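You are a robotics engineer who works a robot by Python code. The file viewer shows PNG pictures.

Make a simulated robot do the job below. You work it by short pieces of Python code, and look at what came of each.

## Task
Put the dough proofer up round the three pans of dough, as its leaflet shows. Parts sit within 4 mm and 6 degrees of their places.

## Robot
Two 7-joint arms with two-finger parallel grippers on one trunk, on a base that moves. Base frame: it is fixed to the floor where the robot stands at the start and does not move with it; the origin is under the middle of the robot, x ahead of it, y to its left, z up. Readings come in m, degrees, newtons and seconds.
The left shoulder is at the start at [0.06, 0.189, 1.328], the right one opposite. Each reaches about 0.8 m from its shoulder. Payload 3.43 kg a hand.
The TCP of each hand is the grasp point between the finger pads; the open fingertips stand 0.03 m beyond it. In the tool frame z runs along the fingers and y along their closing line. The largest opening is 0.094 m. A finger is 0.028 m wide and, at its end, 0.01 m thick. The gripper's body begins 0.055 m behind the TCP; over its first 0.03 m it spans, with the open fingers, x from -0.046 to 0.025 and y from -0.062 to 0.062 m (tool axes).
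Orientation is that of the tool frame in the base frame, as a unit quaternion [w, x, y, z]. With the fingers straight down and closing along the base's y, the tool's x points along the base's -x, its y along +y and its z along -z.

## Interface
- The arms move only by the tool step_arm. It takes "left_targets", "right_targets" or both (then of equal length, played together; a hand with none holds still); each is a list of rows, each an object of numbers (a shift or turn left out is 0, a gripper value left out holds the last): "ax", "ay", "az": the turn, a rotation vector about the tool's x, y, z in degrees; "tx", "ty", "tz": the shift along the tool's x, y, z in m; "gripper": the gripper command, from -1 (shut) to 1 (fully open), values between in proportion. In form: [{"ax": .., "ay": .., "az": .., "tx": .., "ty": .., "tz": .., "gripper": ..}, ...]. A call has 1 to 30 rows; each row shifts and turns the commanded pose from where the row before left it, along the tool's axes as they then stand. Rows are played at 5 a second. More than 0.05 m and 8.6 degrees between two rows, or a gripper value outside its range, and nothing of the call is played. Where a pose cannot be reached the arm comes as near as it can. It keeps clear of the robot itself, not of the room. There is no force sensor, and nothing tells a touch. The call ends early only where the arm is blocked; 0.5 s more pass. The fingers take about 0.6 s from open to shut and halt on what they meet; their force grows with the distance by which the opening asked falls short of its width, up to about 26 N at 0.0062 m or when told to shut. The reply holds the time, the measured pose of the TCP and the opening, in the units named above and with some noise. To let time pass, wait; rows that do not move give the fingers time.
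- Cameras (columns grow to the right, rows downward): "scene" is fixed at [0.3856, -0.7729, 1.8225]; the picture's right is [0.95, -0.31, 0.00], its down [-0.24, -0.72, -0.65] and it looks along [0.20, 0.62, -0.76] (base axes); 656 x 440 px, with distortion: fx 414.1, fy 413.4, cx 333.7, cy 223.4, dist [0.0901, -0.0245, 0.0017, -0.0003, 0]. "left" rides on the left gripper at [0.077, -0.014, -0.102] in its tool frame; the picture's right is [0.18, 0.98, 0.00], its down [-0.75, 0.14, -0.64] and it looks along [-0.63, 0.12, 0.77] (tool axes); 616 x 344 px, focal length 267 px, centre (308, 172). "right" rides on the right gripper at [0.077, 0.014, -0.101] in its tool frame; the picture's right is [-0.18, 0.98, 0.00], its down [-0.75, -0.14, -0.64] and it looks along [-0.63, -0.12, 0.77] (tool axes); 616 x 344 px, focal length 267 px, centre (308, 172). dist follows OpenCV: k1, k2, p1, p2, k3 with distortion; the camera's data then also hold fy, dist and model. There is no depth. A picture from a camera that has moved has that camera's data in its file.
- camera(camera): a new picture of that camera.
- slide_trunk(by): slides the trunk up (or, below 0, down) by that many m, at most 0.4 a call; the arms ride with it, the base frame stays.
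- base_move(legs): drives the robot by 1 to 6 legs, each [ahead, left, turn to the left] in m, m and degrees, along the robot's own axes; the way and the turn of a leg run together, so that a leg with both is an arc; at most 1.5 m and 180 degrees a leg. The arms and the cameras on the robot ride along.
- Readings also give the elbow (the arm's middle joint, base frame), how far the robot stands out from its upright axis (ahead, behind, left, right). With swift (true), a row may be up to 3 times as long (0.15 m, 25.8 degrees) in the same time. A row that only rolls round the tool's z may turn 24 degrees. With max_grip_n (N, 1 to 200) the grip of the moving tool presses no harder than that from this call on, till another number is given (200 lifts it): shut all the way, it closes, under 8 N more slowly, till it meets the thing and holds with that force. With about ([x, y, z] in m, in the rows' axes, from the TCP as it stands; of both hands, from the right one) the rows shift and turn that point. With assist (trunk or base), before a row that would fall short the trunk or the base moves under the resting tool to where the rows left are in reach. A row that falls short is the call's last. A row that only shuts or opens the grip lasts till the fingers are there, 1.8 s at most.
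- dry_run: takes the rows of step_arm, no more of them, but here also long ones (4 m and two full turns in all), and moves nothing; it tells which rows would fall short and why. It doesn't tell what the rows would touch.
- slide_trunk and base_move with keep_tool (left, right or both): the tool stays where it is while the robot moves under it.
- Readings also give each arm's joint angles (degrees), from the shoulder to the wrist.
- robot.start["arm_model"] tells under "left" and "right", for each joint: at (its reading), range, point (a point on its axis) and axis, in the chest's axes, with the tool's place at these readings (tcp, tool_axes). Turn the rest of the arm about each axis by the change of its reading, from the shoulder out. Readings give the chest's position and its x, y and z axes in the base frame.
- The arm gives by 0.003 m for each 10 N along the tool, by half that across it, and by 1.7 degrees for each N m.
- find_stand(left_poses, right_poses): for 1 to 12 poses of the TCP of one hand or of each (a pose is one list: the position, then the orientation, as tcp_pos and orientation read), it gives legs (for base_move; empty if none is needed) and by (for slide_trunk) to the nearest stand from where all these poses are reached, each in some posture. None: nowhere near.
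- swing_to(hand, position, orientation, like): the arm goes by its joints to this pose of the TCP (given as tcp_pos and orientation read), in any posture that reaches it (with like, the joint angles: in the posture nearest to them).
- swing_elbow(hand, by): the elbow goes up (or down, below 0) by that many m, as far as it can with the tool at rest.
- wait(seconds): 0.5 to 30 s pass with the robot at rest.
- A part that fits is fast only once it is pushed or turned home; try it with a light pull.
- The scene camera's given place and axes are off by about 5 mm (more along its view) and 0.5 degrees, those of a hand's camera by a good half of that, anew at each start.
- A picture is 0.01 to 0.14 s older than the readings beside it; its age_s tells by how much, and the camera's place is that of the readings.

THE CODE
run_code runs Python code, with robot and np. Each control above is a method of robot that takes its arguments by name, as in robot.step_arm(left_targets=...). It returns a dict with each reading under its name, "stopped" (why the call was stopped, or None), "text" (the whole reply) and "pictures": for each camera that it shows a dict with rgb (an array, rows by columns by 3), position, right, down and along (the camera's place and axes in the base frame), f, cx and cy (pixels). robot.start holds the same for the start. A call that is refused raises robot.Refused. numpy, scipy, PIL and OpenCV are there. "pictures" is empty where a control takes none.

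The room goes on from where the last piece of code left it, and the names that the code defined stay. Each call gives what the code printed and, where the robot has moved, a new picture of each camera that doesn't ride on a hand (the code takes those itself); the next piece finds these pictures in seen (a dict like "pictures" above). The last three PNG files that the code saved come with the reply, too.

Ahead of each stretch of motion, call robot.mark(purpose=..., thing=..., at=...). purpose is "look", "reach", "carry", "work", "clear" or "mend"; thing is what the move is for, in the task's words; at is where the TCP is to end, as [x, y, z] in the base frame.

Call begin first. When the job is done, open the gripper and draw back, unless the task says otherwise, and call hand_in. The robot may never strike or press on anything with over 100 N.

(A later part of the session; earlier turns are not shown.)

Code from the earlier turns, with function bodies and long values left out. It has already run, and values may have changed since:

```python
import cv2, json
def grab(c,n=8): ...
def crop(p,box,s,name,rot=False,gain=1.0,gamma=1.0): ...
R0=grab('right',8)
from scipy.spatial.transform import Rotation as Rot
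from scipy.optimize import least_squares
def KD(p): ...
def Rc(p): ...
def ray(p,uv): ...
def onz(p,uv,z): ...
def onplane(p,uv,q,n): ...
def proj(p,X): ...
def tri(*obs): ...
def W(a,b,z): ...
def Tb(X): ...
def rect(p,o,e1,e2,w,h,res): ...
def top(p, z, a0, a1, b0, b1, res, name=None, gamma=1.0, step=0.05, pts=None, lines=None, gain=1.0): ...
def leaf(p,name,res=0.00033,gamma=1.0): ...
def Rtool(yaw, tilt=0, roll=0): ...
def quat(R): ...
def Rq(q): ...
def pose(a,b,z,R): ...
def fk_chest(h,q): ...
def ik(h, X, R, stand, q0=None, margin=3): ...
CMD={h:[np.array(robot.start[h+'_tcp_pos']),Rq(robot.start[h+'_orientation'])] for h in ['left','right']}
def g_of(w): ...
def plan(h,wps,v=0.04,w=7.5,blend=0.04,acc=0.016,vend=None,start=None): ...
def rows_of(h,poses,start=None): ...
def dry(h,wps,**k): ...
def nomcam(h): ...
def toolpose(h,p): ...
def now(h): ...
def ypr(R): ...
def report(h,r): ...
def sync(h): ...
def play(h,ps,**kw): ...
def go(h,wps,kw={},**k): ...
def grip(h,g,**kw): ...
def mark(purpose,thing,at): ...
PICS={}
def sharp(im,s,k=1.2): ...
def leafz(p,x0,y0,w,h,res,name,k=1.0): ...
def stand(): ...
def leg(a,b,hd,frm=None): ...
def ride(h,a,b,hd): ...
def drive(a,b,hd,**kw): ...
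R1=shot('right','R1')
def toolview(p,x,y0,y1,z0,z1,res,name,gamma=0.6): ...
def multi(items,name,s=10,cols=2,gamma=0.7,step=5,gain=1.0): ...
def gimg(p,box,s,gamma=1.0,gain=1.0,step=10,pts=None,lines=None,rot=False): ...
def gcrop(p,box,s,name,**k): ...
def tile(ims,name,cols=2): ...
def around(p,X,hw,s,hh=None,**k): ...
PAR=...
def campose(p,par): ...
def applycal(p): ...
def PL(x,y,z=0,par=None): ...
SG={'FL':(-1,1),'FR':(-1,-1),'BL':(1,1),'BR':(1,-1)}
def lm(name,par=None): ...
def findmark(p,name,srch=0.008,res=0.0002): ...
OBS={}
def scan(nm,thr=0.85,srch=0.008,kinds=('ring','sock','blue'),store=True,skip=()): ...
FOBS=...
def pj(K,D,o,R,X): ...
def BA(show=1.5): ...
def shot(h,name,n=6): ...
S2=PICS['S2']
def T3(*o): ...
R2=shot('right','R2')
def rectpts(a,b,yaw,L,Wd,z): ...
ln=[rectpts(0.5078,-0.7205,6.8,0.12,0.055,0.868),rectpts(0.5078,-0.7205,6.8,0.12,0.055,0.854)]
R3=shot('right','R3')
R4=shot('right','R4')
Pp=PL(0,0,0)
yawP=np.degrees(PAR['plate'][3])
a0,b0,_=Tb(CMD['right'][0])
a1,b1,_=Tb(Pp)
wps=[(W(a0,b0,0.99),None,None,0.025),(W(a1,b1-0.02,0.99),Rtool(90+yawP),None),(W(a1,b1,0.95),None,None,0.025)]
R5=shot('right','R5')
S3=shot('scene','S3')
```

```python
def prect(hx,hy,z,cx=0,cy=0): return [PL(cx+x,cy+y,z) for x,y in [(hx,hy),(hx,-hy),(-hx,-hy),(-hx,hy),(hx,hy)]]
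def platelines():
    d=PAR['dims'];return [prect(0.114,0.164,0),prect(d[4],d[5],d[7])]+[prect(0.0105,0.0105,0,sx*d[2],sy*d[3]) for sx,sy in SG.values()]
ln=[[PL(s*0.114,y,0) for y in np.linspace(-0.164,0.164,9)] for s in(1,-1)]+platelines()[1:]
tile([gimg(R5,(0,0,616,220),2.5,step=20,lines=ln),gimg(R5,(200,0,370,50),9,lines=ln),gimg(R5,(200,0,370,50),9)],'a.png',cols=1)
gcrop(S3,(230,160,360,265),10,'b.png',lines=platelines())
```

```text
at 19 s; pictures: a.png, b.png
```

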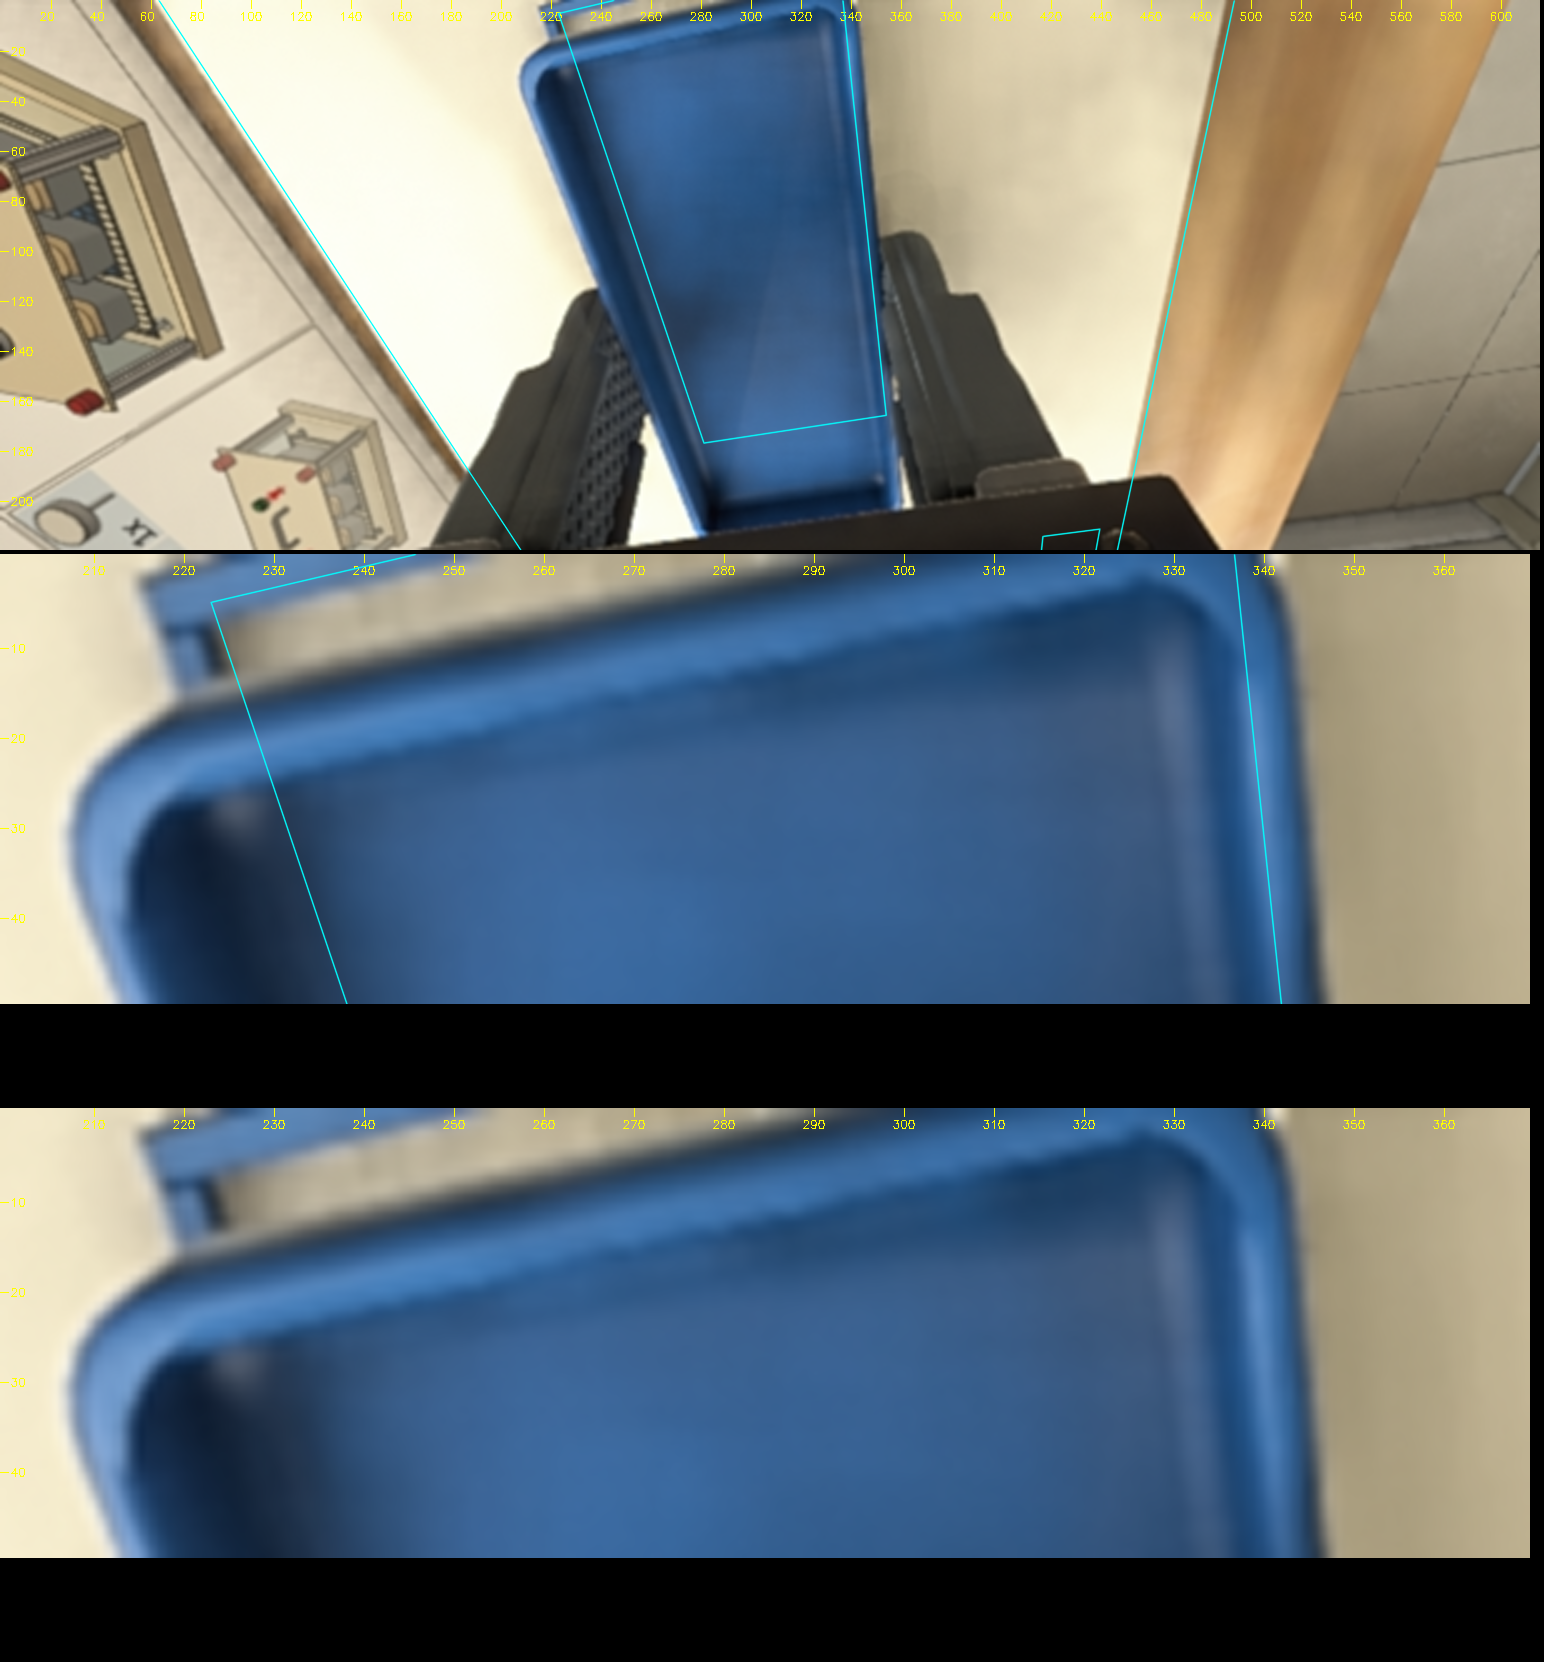

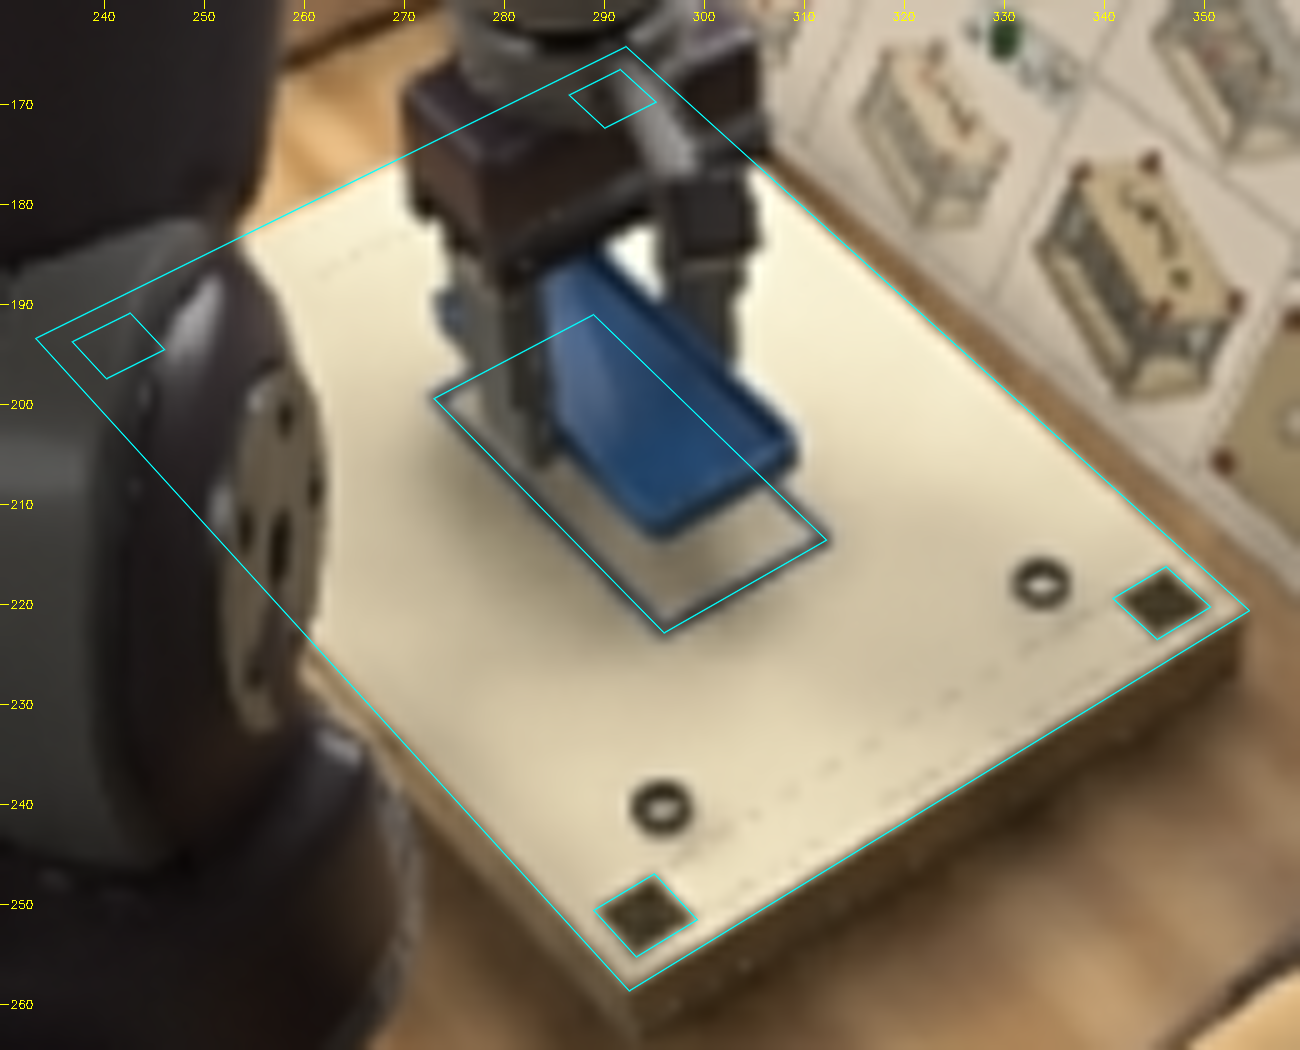

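```python
from scipy.ndimage import map_coordinates
def edgefind(p,A,B,n=12,sr=6,pol=0,ch=None,mode='edge',along=2):
    """points on the image of segment A-B; pol +1: brighter towards left normal"""
    im=p['rgb'].mean(2) if ch is None else (ch(p['rgb']) if callable(ch) else p['rgb'][...,ch])
    H,Wd=im.shape;out=[]
    for t in np.linspace(0,1,n):
        X=A+(B-A)*t
        if (X-p['position'])@p['along']<0.02: continue
        q,q2=proj(p,[X,X+(B-A)*1e-3]);d=(q2-q)/np.linalg.norm(q2-q);nr=np.array([d[1],-d[0]])
        s=np.arange(-sr,sr+.01,0.1);pp=q+np.outer(s,nr)
        if pp.min()<1 or pp[:,0].max()>Wd-2 or pp[:,1].max()>H-2: continue
        v=np.mean([map_coordinates(im,[(pp+k*d)[:,1],(pp+k*d)[:,0]],order=1) for k in np.arange(-along,along+.1,0.5)],0)
        from scipy.ndimage import gaussian_filter1d as gf
        g=gf(v,6,order=1,mode='nearest')*10 if mode=='edge' else -gf(v,8,order=2,mode='nearest')*100
        g=np.abs(g) if pol==0 else g*pol
        k=g.argmax()
        if 3<k<len(s)-4: out.append((q+s[k]*nr,float(g[k]),float(s[k]),t))
    return out
PAR['pdim']=np.array([0.114,0.164])
_lm=lm
def lm(name,par=None):
    par=par or PAR
    if name.startswith('cor_'):
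        sx,sy=SG[name[4:]];return PL(sx*par['pdim'][0],sy*par['pdim'][1],0,par)
    return _lm(name,par)
EOBS={}
def plate_edges(nm,sides=(('FL','FR'),('FR','BR'),('BR','BL'),('BL','FL')),sr=6,mask=None,thr=12):
    p=PICS[nm]
    for c1,c2 in sides:
        o=edgefind(p,lm('cor_'+c1),lm('cor_'+c2),n=25,sr=sr)
        o=[x for x in o if x[1]>thr and 0.03<x[3]<0.97 and (mask is None or mask(x[0]))]
        if len(o)<3: continue
        t=np.array([x[3] for x in o]);s=np.array([x[2] for x in o]);best=None
        for i in range(len(o)):
            for j in range(i+1,len(o)):
                k=np.abs(s-(s[i]+(s[j]-s[i])*(t-t[i])/(t[j]-t[i])))<0.35
                if best is None or k.sum()>best.sum(): best=k
        if best.sum()<4: continue
        EOBS[(nm,'cor_'+c1,'cor_'+c2)]=np.array([x[0] for x,k in zip(o,best) if k]);print(nm,c1,c2,s[best].round(1))
def handmask(uv):
    u,v=uv;return v<80 or u<100 or u>500 or (v<175 and (u<165 or u>452))
plate_edges('R5',sides=(('FL','FR'),('BR','BL')),mask=handmask);plate_edges('R1',mask=handmask);plate_edges('L0',mask=handmask);plate_edges('R0',mask=handmask);plate_edges('S1',sr=3)
def BA(show=1.5,sp=0.0003,sr=0.0005):
    used=sorted({k[0] for k in OBS}|{k[0] for k in EOBS});kd={n:KD(PICS[n]) for n in used};Kh,Dh=KD(R0)
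    hands=[n for n in used if PICS[n]['cam']!='scene']
    for n in hands: PAR.setdefault('d_'+n,np.zeros(6))
    keys=list(PAR);sz=[len(PAR[k]) for k in keys];x0=np.concatenate([PAR[k] for k in keys])
    un=lambda x:dict(zip(keys,np.split(x,np.cumsum(sz)[:-1])))
    und={k:np.c_[cv2.undistortPoints(v[:,None,:].astype(float),*kd[k[0]])[:,0],np.ones(len(v))] for k,v in EOBS.items()}
    def f(x):
        par=un(x);cp={n:campose(PICS[n],par) for n in used};r=[];LM={}
        def L(n):
            if n not in LM: LM[n]=lm(n,par)
            return LM[n]
        for n in hands:
            d=par['d_'+n];cp[n]=(cp[n][0]+d[:3],cp[n][1]@Rot.from_rotvec(d[3:]).as_matrix().T)
        for (n,name),(uv,sg) in OBS.items(): r.append((pj(*kd[n],*cp[n],L(name))-uv)/sg)
        hw,zt,dl=par['fing']
        cf={h:campose(dict(cam=h,tp=np.zeros(3),tR=np.eye(3)),par) for h in ('left','right')}
        for h,sx,sy,w,uv in FOBS: r.append((pj(Kh,Dh,*cf[h],np.array([sx*hw,sy*(w/2+dl),zt]))-uv)/0.7)
        for k,v in und.items():
            o,R=cp[k[0]];l=np.cross(R@(L(k[1])-o),R@(L(k[2])-o));r.append(v@l/np.hypot(*l[:2])*kd[k[0]][0][0,0]/(0.3*np.sqrt(len(v)/2)))
        for h in ('left','right'): r.append(par[h]/np.r_[[0.003]*3,[0.007]*3])
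        r.append(par['scene']/np.r_[[0.007]*3,[0.01]*3])
        r.append([(zt-0.03)/0.0007,dl/0.001,(par['dims'][6]-0.002)/0.001,(par['dims'][7]-0.001)/0.001])
        for k in keys:
            if k.startswith('d_'): r.append(par[k]/np.r_[[sp]*3,[sr]*3])
        return np.concatenate(r)
    s=least_squares(f,x0,x_scale=0.001,loss='soft_l1',f_scale=1.5,max_nfev=12);PAR.update(un(s.x))
    sd=un(np.sqrt(np.diag(np.linalg.pinv(s.jac.T@s.jac))))
    for k in ('left','right','scene'): print(k,(PAR[k][:3]*1000).round(1),np.degrees(PAR[k][3:]).round(2),'sd',(sd[k][:3]*1000).round(1),np.degrees(sd[k][3:]).round(2))
    print('plate',PAR['plate'][:3],np.degrees(PAR['plate'][3]).round(2),'sd',(sd['plate'][:3]*1000).round(2),'dims',PAR['dims'],PAR['pdim'],'fing',PAR['fing'])
    rr=s.fun[:2*len(OBS)].reshape(-1,2);i=2*len(OBS)+2*len(FOBS)
    print('rms',np.sqrt((rr**2).mean()).round(2),[(k,(r*v[1]).round(1)) for (k,v),r in zip(OBS.items(),rr) if np.hypot(*r)>2*show],'fing res',(s.fun[2*len(OBS):i]*0.7).round(1))
    e=[]
    for k,v in und.items(): e.append((k[0]+k[1][-2:]+k[2][-2:],round(float(s.fun[i:i+len(v)].mean()*0.3*np.sqrt(len(v)/2)),1)));i+=len(v)
    print('edges',e);print('pose dev',{n:(Tb(PAR['d_'+n][:3])*1000).round(1).tolist() for n in hands})
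    for p in PICS.values(): applycal(p)
OBS[('R5','blue_BR')]=(np.array([219.8,5.0]),1.0)
BA()
```

```text
R5 FL FR [2.1 2.3 2.3 2.5 2.6 2.8 2.9 3.  3.2]
R5 BR BL [-1.8 -1.7 -1.6 -1.5 -1.5 -1.5 -1.5]
R1 FL FR [0.5 0.4 0.3 0.3 0.3 0.4 0.4 0.4 0.4 0.4 0.4 0.5 0.5 0.5 0.5 0.5 0.5 0.5 0.5 0.6]
R1 FR BR [0.5 0.5 0.5 0.5 0.5 0.4 0.4 0.5 0.5 0.5 0.4 0.4 0.4 0.4 0.4 0.4]
L0 FR BR [1.1 1.2 1.1 1.1 1.  1.  1.  1.  1.1 0.9 0.9 1.  1.  0.9]
L0 BL FL [0.5 0.7 0.5 0.6 0.5 0.6 0.5 0.4 0.6]
R0 FL FR [0.3 0.4 0.2 0.4 0.3]
R0 FR BR [0.4 0.3 0.2 0.3 0.4 0.4 0.2 0.2 0.4 0.4 0.3 0.3 0.2 0.3 0.4 0.4 0.3 0.3 0.3 0.4 0.4 0.4 0.5]
R0 BR BL [0.3 0.3 0.3 0.3]
S1 FL FR [0.1 0.2 0.2 0.2 0.2 0.2 0.1 0.  0.1 0.1 0.  0.1 0.1 0.1 0.1 0.1 0.2 0.3 0.3 0.3 0.3]
S1 FR BR [0.2 0.2 0.1 0.1 0.1 0.1 0.1 0.1 0.2 0.1 0.1 0.1 0.1 0.1 0.1 0.1 0.1 0.1 0.1 0.1 0.1 0.1 0.1]
S1 BR BL [0.1 0.1 0.1 0.1 0.2 0.1 0.1 0.1 0.1 0.1 0.1 0.  0.1 0.1 0.1 0.  0.1 0.1 0.1 0.1 0.1 0. ]
S1 BL FL [ 0.   0.1  0.1  0.2  0.2  0.2  0.2  0.1  0.1  0.2  0.1  0.   0.1  0.1  0.1  0.2  0.1  0.1 -0.1]
left [5.8 0.  0.3] [-0.26 -0.36 -0.01] sd [0.9 0.5 1. ] [0.13 0.2  0.15]
right [-1.6  2.8 -0.9] [-0.35 -0.05  0.27] sd [0.6 0.3 1. ] [0.08 0.09 0.09]
scene [-1.   2.  -0.1] [ 0.03 -0.39  0.31] sd [4.5 2.8 4.7] [0.19 0.22 0.15]
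plate [ 0.5406 -0.0902  0.8825] 0.17 sd [0.46 0.54 1.17] dims [0.0702 0.118  0.0951 0.145  0.0304 0.0625 0.0022 0.0015] [0.1134 0.1632] fing [0.0137 0.03   0.0008]
rms 0.25 [] fing res [-0.2  0.4 -0.1  0.7 -0.   0.1 -0.1 -0.9 -0.1 -0.  -0.3 -0.2 -0.2 -0.1 -0.3  0.3  0.6  0.   0.  -0.4]
edges [('R5FLFR', -0.0), ('R5BRBL', 0.1), ('R1FLFR', -0.0), ('R1FRBR', -0.0), ('L0FRBR', -0.1), ('L0BLFL', -0.0), ('R0FLFR', -0.0), ('R0FRBR', 0.1), ('R0BRBL', -0.1), ('S1FLFR', -0.0), ('S1FRBR', 0.1), ('S1BRBL', 0.0), ('S1BLFL', 0.0)]
pose dev {'L0': [0.1, 0.1, 0.1], 'R0': [0.0, 0.1, 0.1], 'R1': [0.3, -0.2, -0.1], 'R5': [-0.4, 0.0, -0.1]}
at 19 s; pictures: none, as the robot has not moved
```

```python
yawP=np.degrees(PAR['plate'][3]);a1,b1,zP=PAR['plate'][:3]
sync('right')
mark('carry','water tray',W(a1,b1,0.916))
go('right',[(W(a1,b1,0.9225),Rtool(90+yawP))],v=0.015,acc=0.008)
R6=shot('right','R6')
p,R=now('right')
tray_tool=[np.array([x,y,0.020]) for x,y in [(0.0605,0.028),(0.0605,-0.028),(-0.0605,-0.028),(-0.0605,0.028),(0.0605,0.028)]]
gcrop(R6,(160,0,440,230),5,'a.png',lines=[prect(0.029,0.061,0.003),[p+R@x for x in tray_tool]])
```

```text
right t 19.7 stop None tcp [ 0.5407 -0.0909  0.9221] [90.15  0.18 -0.07] err mm [ 0.2 -0.7 -0.4] deg [ 0.19 -0.   -0.03] w 0.0555 q [16.0, 59.6, 32.7, 65.0, 0.0, 22.4, -45.5] chest z 1.3257
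at 20 s; pictures: scene, a.png
```

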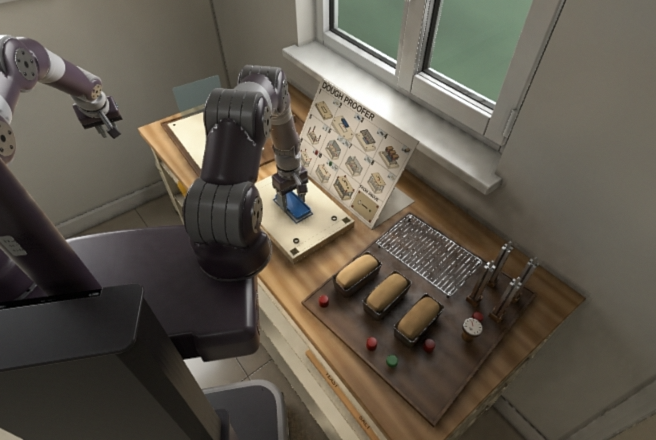

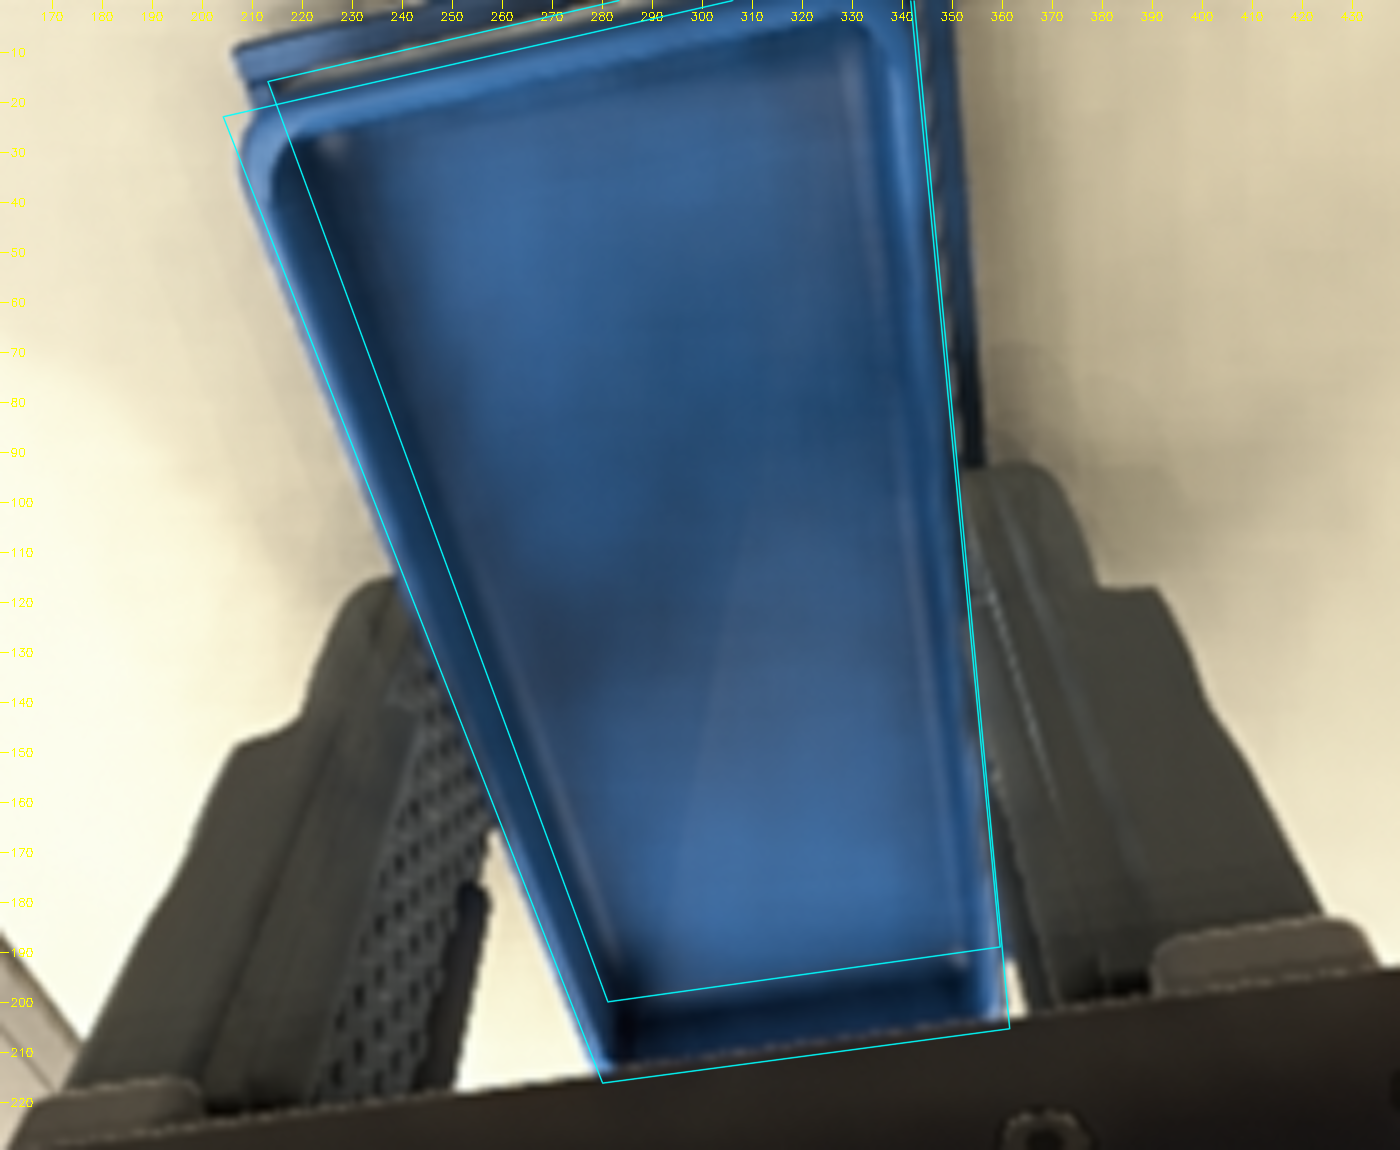

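```python
go('right',[(W(a1-0.0002,b1+0.0005,0.9155),None)],v=0.006,acc=0.004)
R7=shot('right','R7')
mark('clear','water tray',W(a1,b1,0.9155))
grip('right',g_of(0.07))
R8=shot('right','R8')
tl=[prect(0.028,0.0605,0.013)]
tile([gimg(R7,(160,0,440,230),3,lines=tl),gimg(R8,(160,0,440,230),3,lines=tl)],'a.png')
```

```text
right t 20.5 stop None tcp [ 0.5423 -0.0902  0.9177] [90.15 -0.01 -0.12] err mm [ 1.9 -0.5  2.2] deg [ 0.03 -0.12 -0.02] w 0.0554 q [16.0, 60.9, 32.2, 64.0, -0.2, 22.8, -45.3] chest z 1.3248
right t 21.3 stop None tcp [ 0.5403 -0.0907  0.9147] [90.21  0.15  0.03] err mm [-0.1 -1.  -0.8] deg [0.13 0.09 0.03] w 0.0696 q [16.1, 61.1, 32.4, 63.9, 0.1, 22.4, -45.7] chest z 1.3252
at 21 s; pictures: scene, a.png
```

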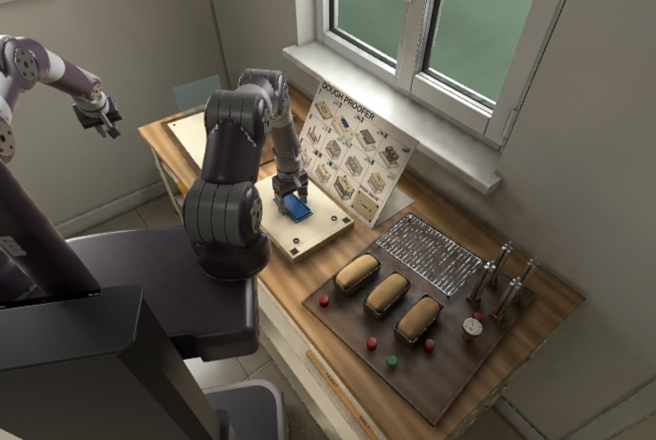

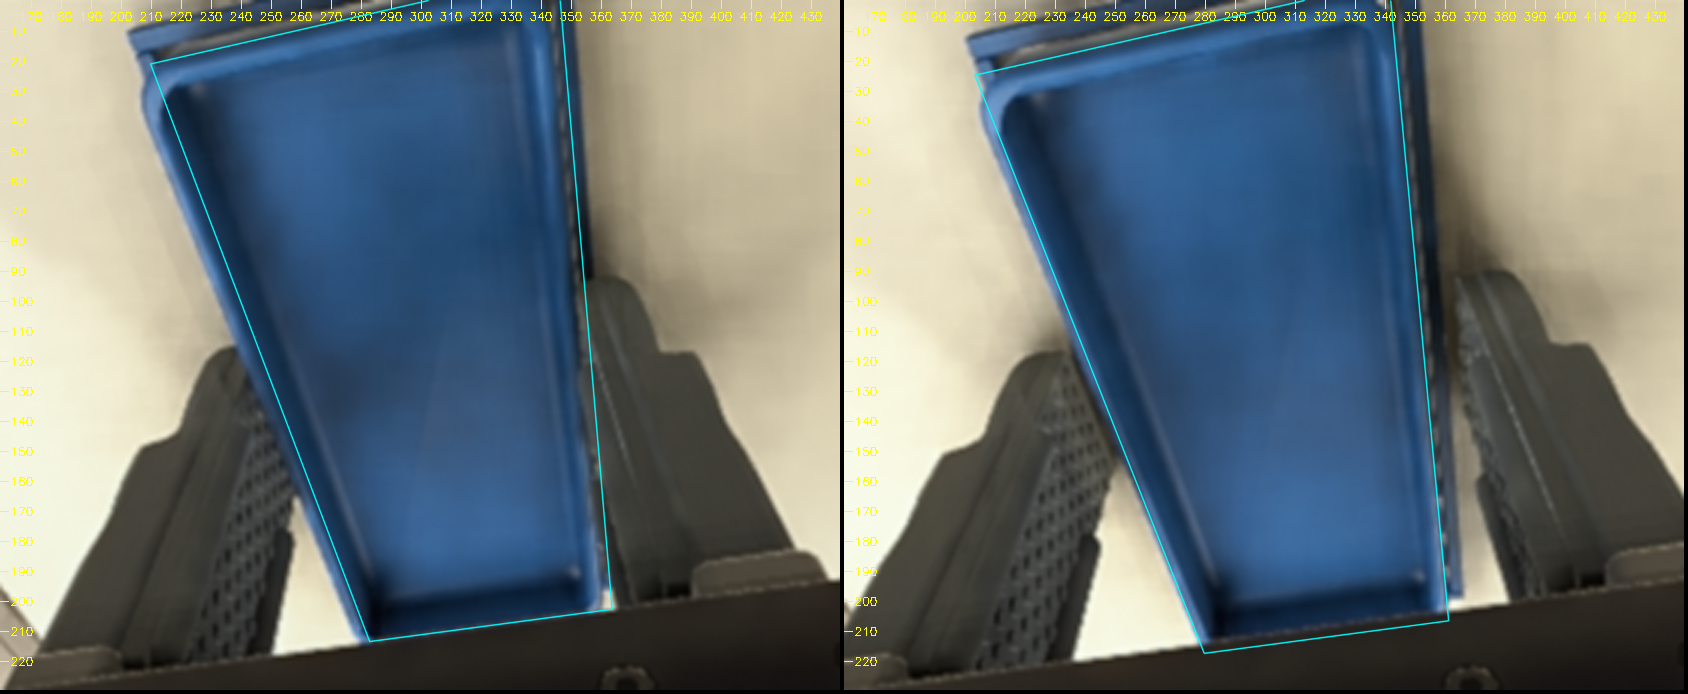

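```python
sync('right')
mark('reach','rack',W(0.7435,-0.468,0.905))
wps=[(W(a1,b1,1.03),None,None),(W(0.60,-0.40,1.05),Rtool(25),None),(W(0.7435,-0.468,1.01),Rtool(6.65),g_of(0.0745))]
dry('right',wps)
go('right',wps,v=0.045,blend=0.06)
R9=shot('right','R9');S4=shot('scene','S4')
gcrop(R9,(0,0,616,260),2.5,'a.png',gamma=0.8,step=20,rot=True)
top(R9,0.878,0.65,0.86,-0.64,-0.32,0.00022,'b.png',step=0.02)
gcrop(S4,(260,180,330,235),14,'c.png',lines=[prect(0.028,0.0605,0.013)])
```

```text
18 rows; every row is in reach
right t 25.3 stop None tcp [ 0.7433 -0.4676  1.0105] [6.77 0.13 0.16] err mm [-0.2  0.4  0.5] deg [ 0.21 -0.04  0.12] w 0.0746 q [68.8, 61.6, 20.3, 54.3, 0.3, 43.7, -15.2] chest z 1.3261
at 25 s; pictures: scene, a.png, b.png, c.png
```

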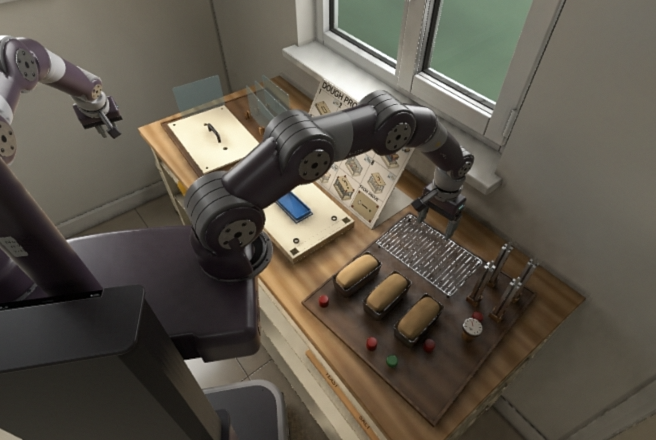

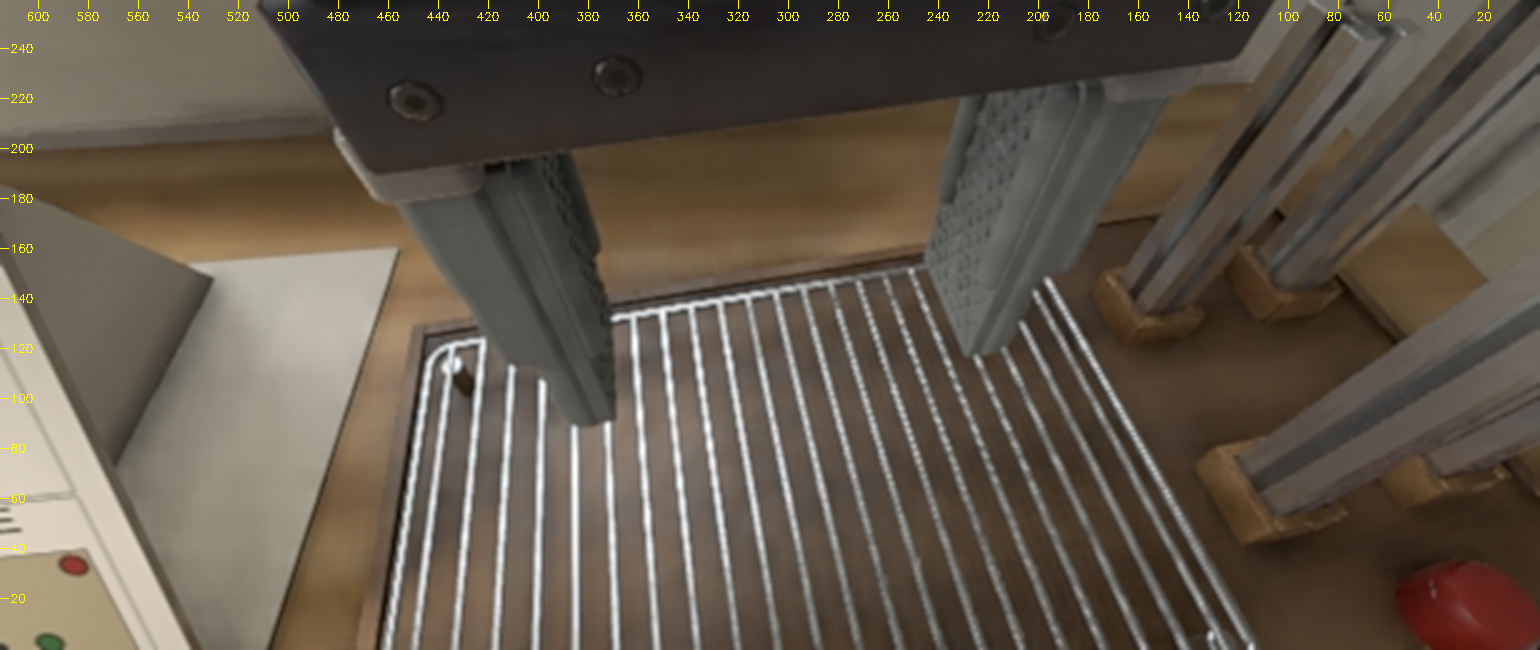

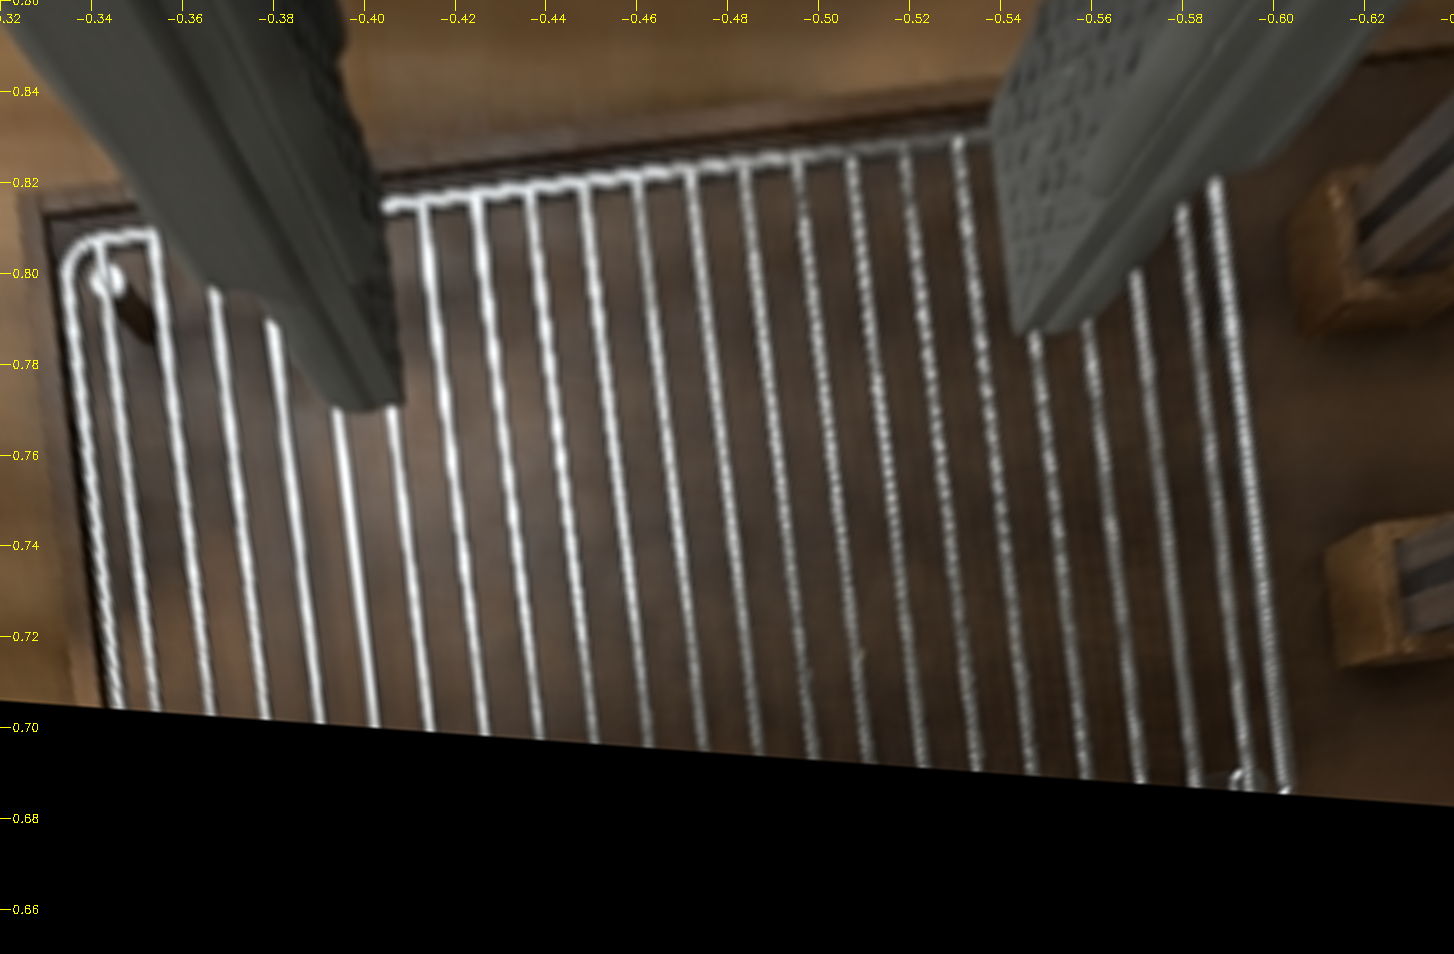

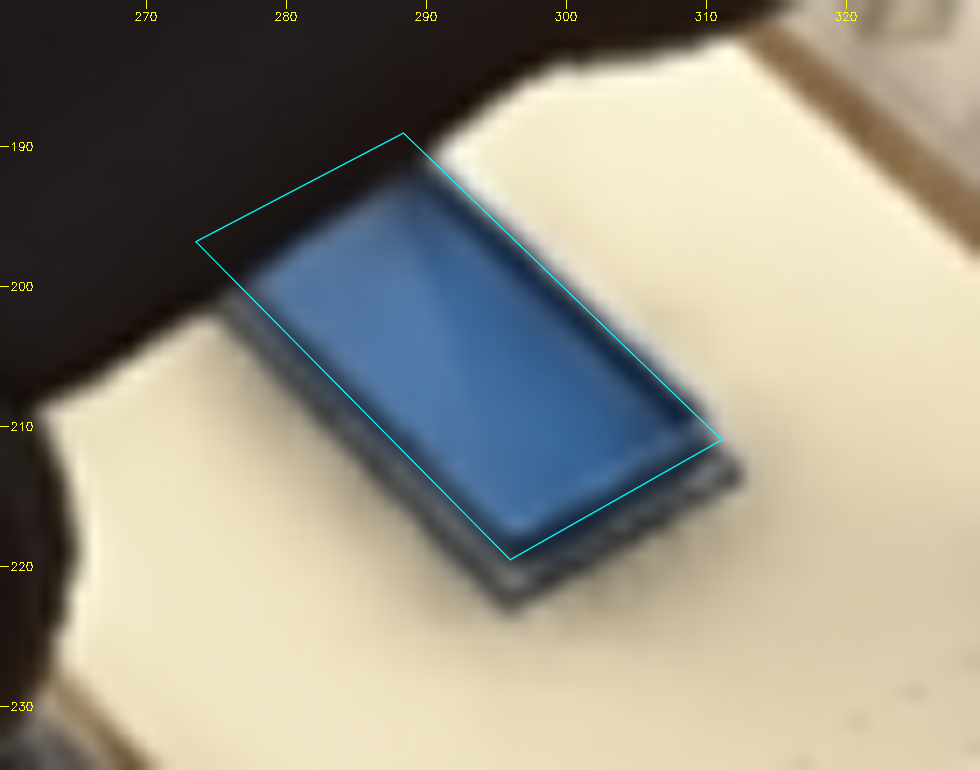

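```python
RK=np.array([0.7435,-0.468,0.878,6.7,0.01196,0.0785])  # a,b,z,yaw,pitch,half depth
def rk(x,y,z=0,q=None):
    q=RK if q is None else q;c,s=np.cos(np.radians(q[3])),np.sin(np.radians(q[3]));return W(q[0]+c*x-s*y,q[1]+s*x+c*y,q[2]+z)
def rackfit(views,free=(0,1,2,3,4,5),sr=3):
    global RK
    for it in range(3):
        ob=[]
        for p,mask in views:
            for k in range(-10,11):
                for uv,g,s,t in edgefind(p,rk(-0.06,k*RK[4]),rk(0.06,k*RK[4]),n=14,sr=sr,pol=1,mode='ridge',along=3):
                    if g>6 and mask(uv): ob.append((p,ray(p,uv),0,k))
            for sx in (1,-1):
                for uv,g,s,t in edgefind(p,rk(sx*RK[5],-9.5*RK[4]),rk(sx*RK[5],9.5*RK[4]),n=20,sr=sr+1,pol=1,mode='ridge',along=2):
                    if g>6 and mask(uv): ob.append((p,ray(p,uv),1,sx))
        def f(x):
            q=RK.copy();q[list(free)]=x;r=[]
            for p,(o,d),ty,k in ob:
                A,B=(rk(0,k*q[4],0,q),rk(1,k*q[4],0,q)) if ty==0 else (rk(k*q[5],0,0,q),rk(k*q[5],1,0,q))
                n=np.cross(B-A,d);r.append((o-A)@n/np.linalg.norm(n)*1000)
            return np.array(r)
        s=least_squares(f,RK[list(free)],loss='cauchy',f_scale=0.3);RK[list(free)]=s.x
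    print(len(ob),RK.round(5).tolist(),'med res mm',np.median(abs(s.fun)).round(2))
m9=lambda uv:uv[1]<85 or (255<uv[0]<360 and uv[1]<180)
rackfit([(R9,m9),(R1,lambda uv:uv[1]<112)])
# wire thickness from the profile
o=rk(-0.02,0.0);e1=rk(0,1)-rk(0,0);e2=rk(1,0)-rk(0,0)
im=rect(R9,rk(-0.035,-0.04),e1,e2,0.1,0.05,0.0001).mean(2).mean(0)
import matplotlib;matplotlib.use('Agg')
```

```text
400 [0.74484, -0.46884, 0.8772, 6.80012, 0.01189, 0.07793] med res mm 0.1
Traceback (most recent call last):
  File "code28", line 29, in <module>
    import matplotlib;matplotlib.use('Agg')
    ^^^^^^^^^^^^^^^^^
ModuleNotFoundError: No module named 'matplotlib'
at 25 s; pictures: none, as the robot has not moved
```

```python
e1=rk(0,1)-rk(0,0);e2=rk(1,0)-rk(0,0)
im=rect(R9,rk(-0.035,-0.006),e1,e2,0.084,0.05,0.0001)[...,1].mean(0)
for k in range(7):
    c=int(round((0.006+k*RK[4])/0.0001));seg=im[max(c-50,0):c+50];bg=(seg[:10].mean()+seg[-10:].mean())/2;pk=seg.max()
    print(k,'bg',bg.round(),'peak',pk.round(),'fwhm mm',(seg>(bg+pk)/2).sum()*0.1,'centre',round((np.nonzero(seg>(bg+pk)/2)[0].mean()+max(c-50,0)-c)*0.1,2))
gcrop(R9,(0,0,200,290),5,'a.png',gamma=0.6,rot=True)
gcrop(R9,(380,70,470,140),12,'b.png',gamma=0.7,rot=True,pts=[rk(0.07,0.118),rk(0.07,0.118,-0.022)])
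```

```text
0 bg 63.0 peak 179.0 fwhm mm 2.0 centre -0.15
1 bg 67.0 peak 196.0 fwhm mm 2.0 centre -0.15
2 bg 74.0 peak 206.0 fwhm mm 1.9000000000000001 centre -0.1
3 bg 79.0 peak 217.0 fwhm mm 1.9000000000000001 centre -0.1
4 bg 82.0 peak 222.0 fwhm mm 1.8 centre -0.05
5 bg 81.0 peak 228.0 fwhm mm 1.9000000000000001 centre 0.0
6 bg 79.0 peak 236.0 fwhm mm 2.0 centre 0.05
at 25 s; pictures: a.png, b.png
```

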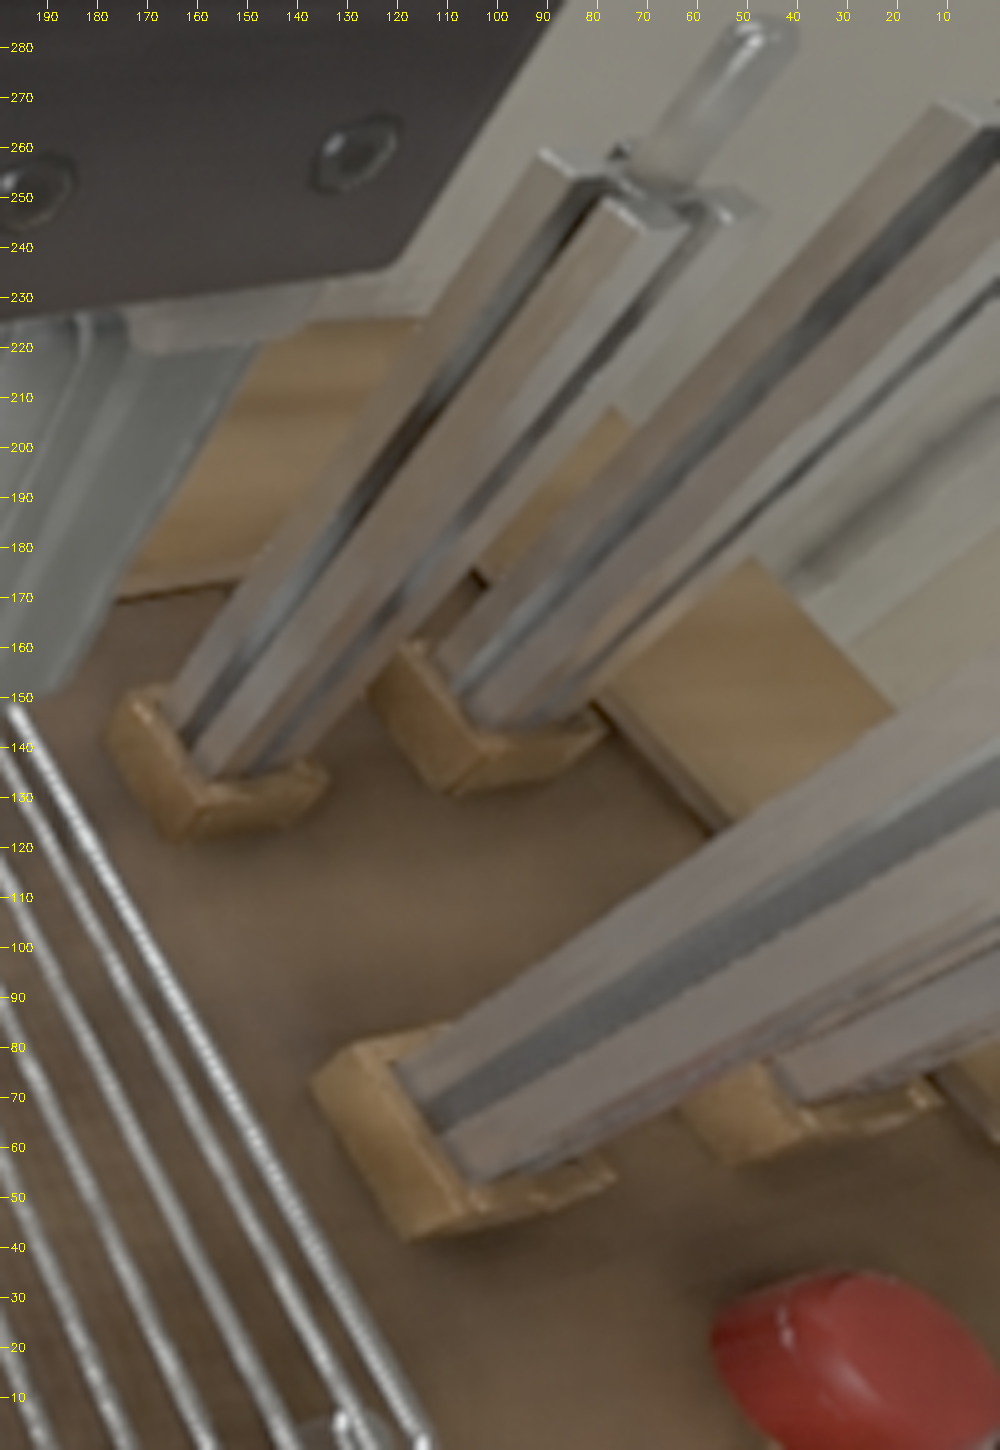

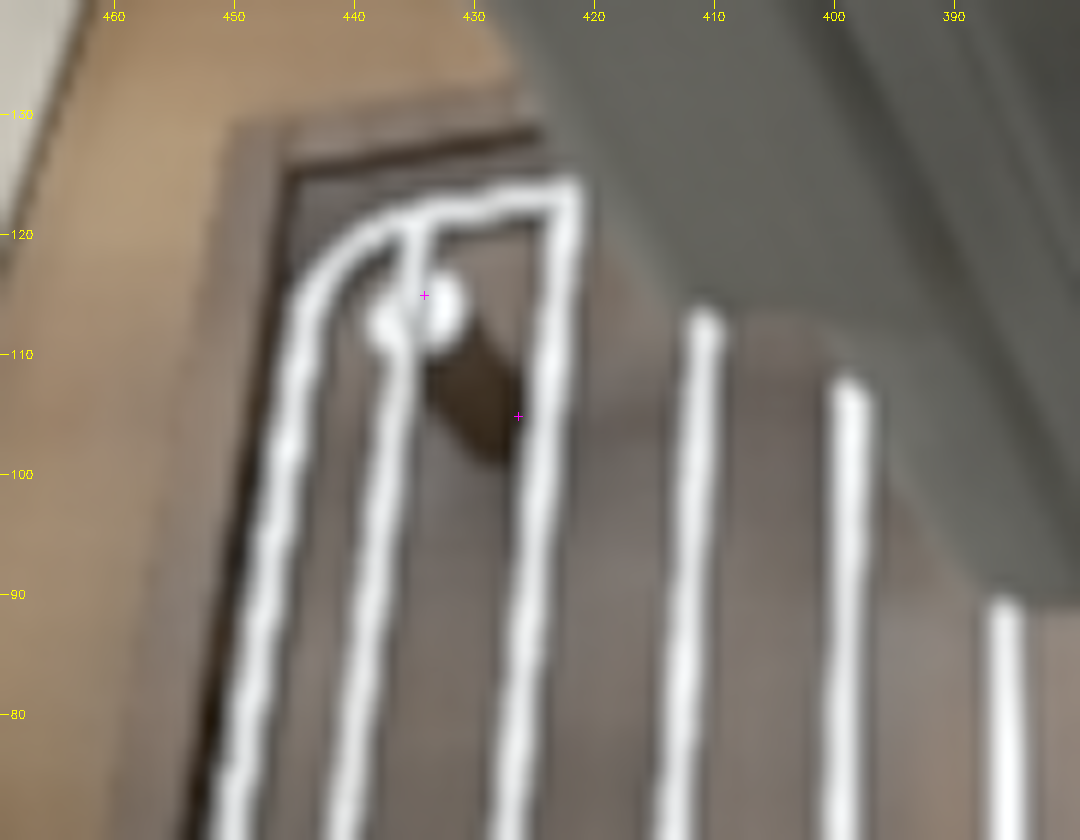

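```python
sync('right')
mark('reach','rack',W(RK[0],RK[1],0.902))
go('right',[(W(RK[0],RK[1],0.94),Rtool(RK[3]),g_of(0.026)),(W(RK[0],RK[1],0.913),None,None,0.015)],v=0.03)
R10=shot('right','R10')
RKold=RK.copy()
m10=lambda uv:uv[1]<85 or (uv[1]<185 and (uv[0]<215 or uv[0]>405))
rackfit([(R10,m10),(R9,m9),(R1,lambda uv:uv[1]<112)])
def fingerlines(p,w,zs=(0.03,),t=0.010):
    L=[]
    for s in (1,-1):
        for z in zs: L.append([p['tp']+p['tR']@np.array([x,s*y,z]) for x,y in [(0.014,w/2),(0.014,w/2+t),(-0.014,w/2+t),(-0.014,w/2),(0.014,w/2)]])
    return L
gcrop(R10,(200,40,420,220),6,'a.png',gamma=0.8,lines=fingerlines(R10,0.026)+[[rk(-0.07,k*RK[4]),rk(0.07,k*RK[4])] for k in(-2,-1,1,2)])
print('tips in rack frame',Rtool(RK[3]).T@(R10['tp']+R10['tR']@np.array([0,0,0.03])-rk(0,0)))
```

```text
right t 27.8 stop None tcp [ 0.7459 -0.4683  0.9141] [ 6.87 -0.28 -0.08] err mm [1.1 0.5 1.1] deg [-0.2   0.21  0.07] w 0.0262 q [68.7, 80.9, 15.9, 41.0, -0.1, 42.2, -14.9] chest z 1.3261
549 [0.74351, -0.46843, 0.87983, 6.79786, 0.01183, 0.07743] med res mm 0.22
tips in rack frame [-0.0023 -0.0002 -0.0043]
at 28 s; pictures: scene, a.png
```

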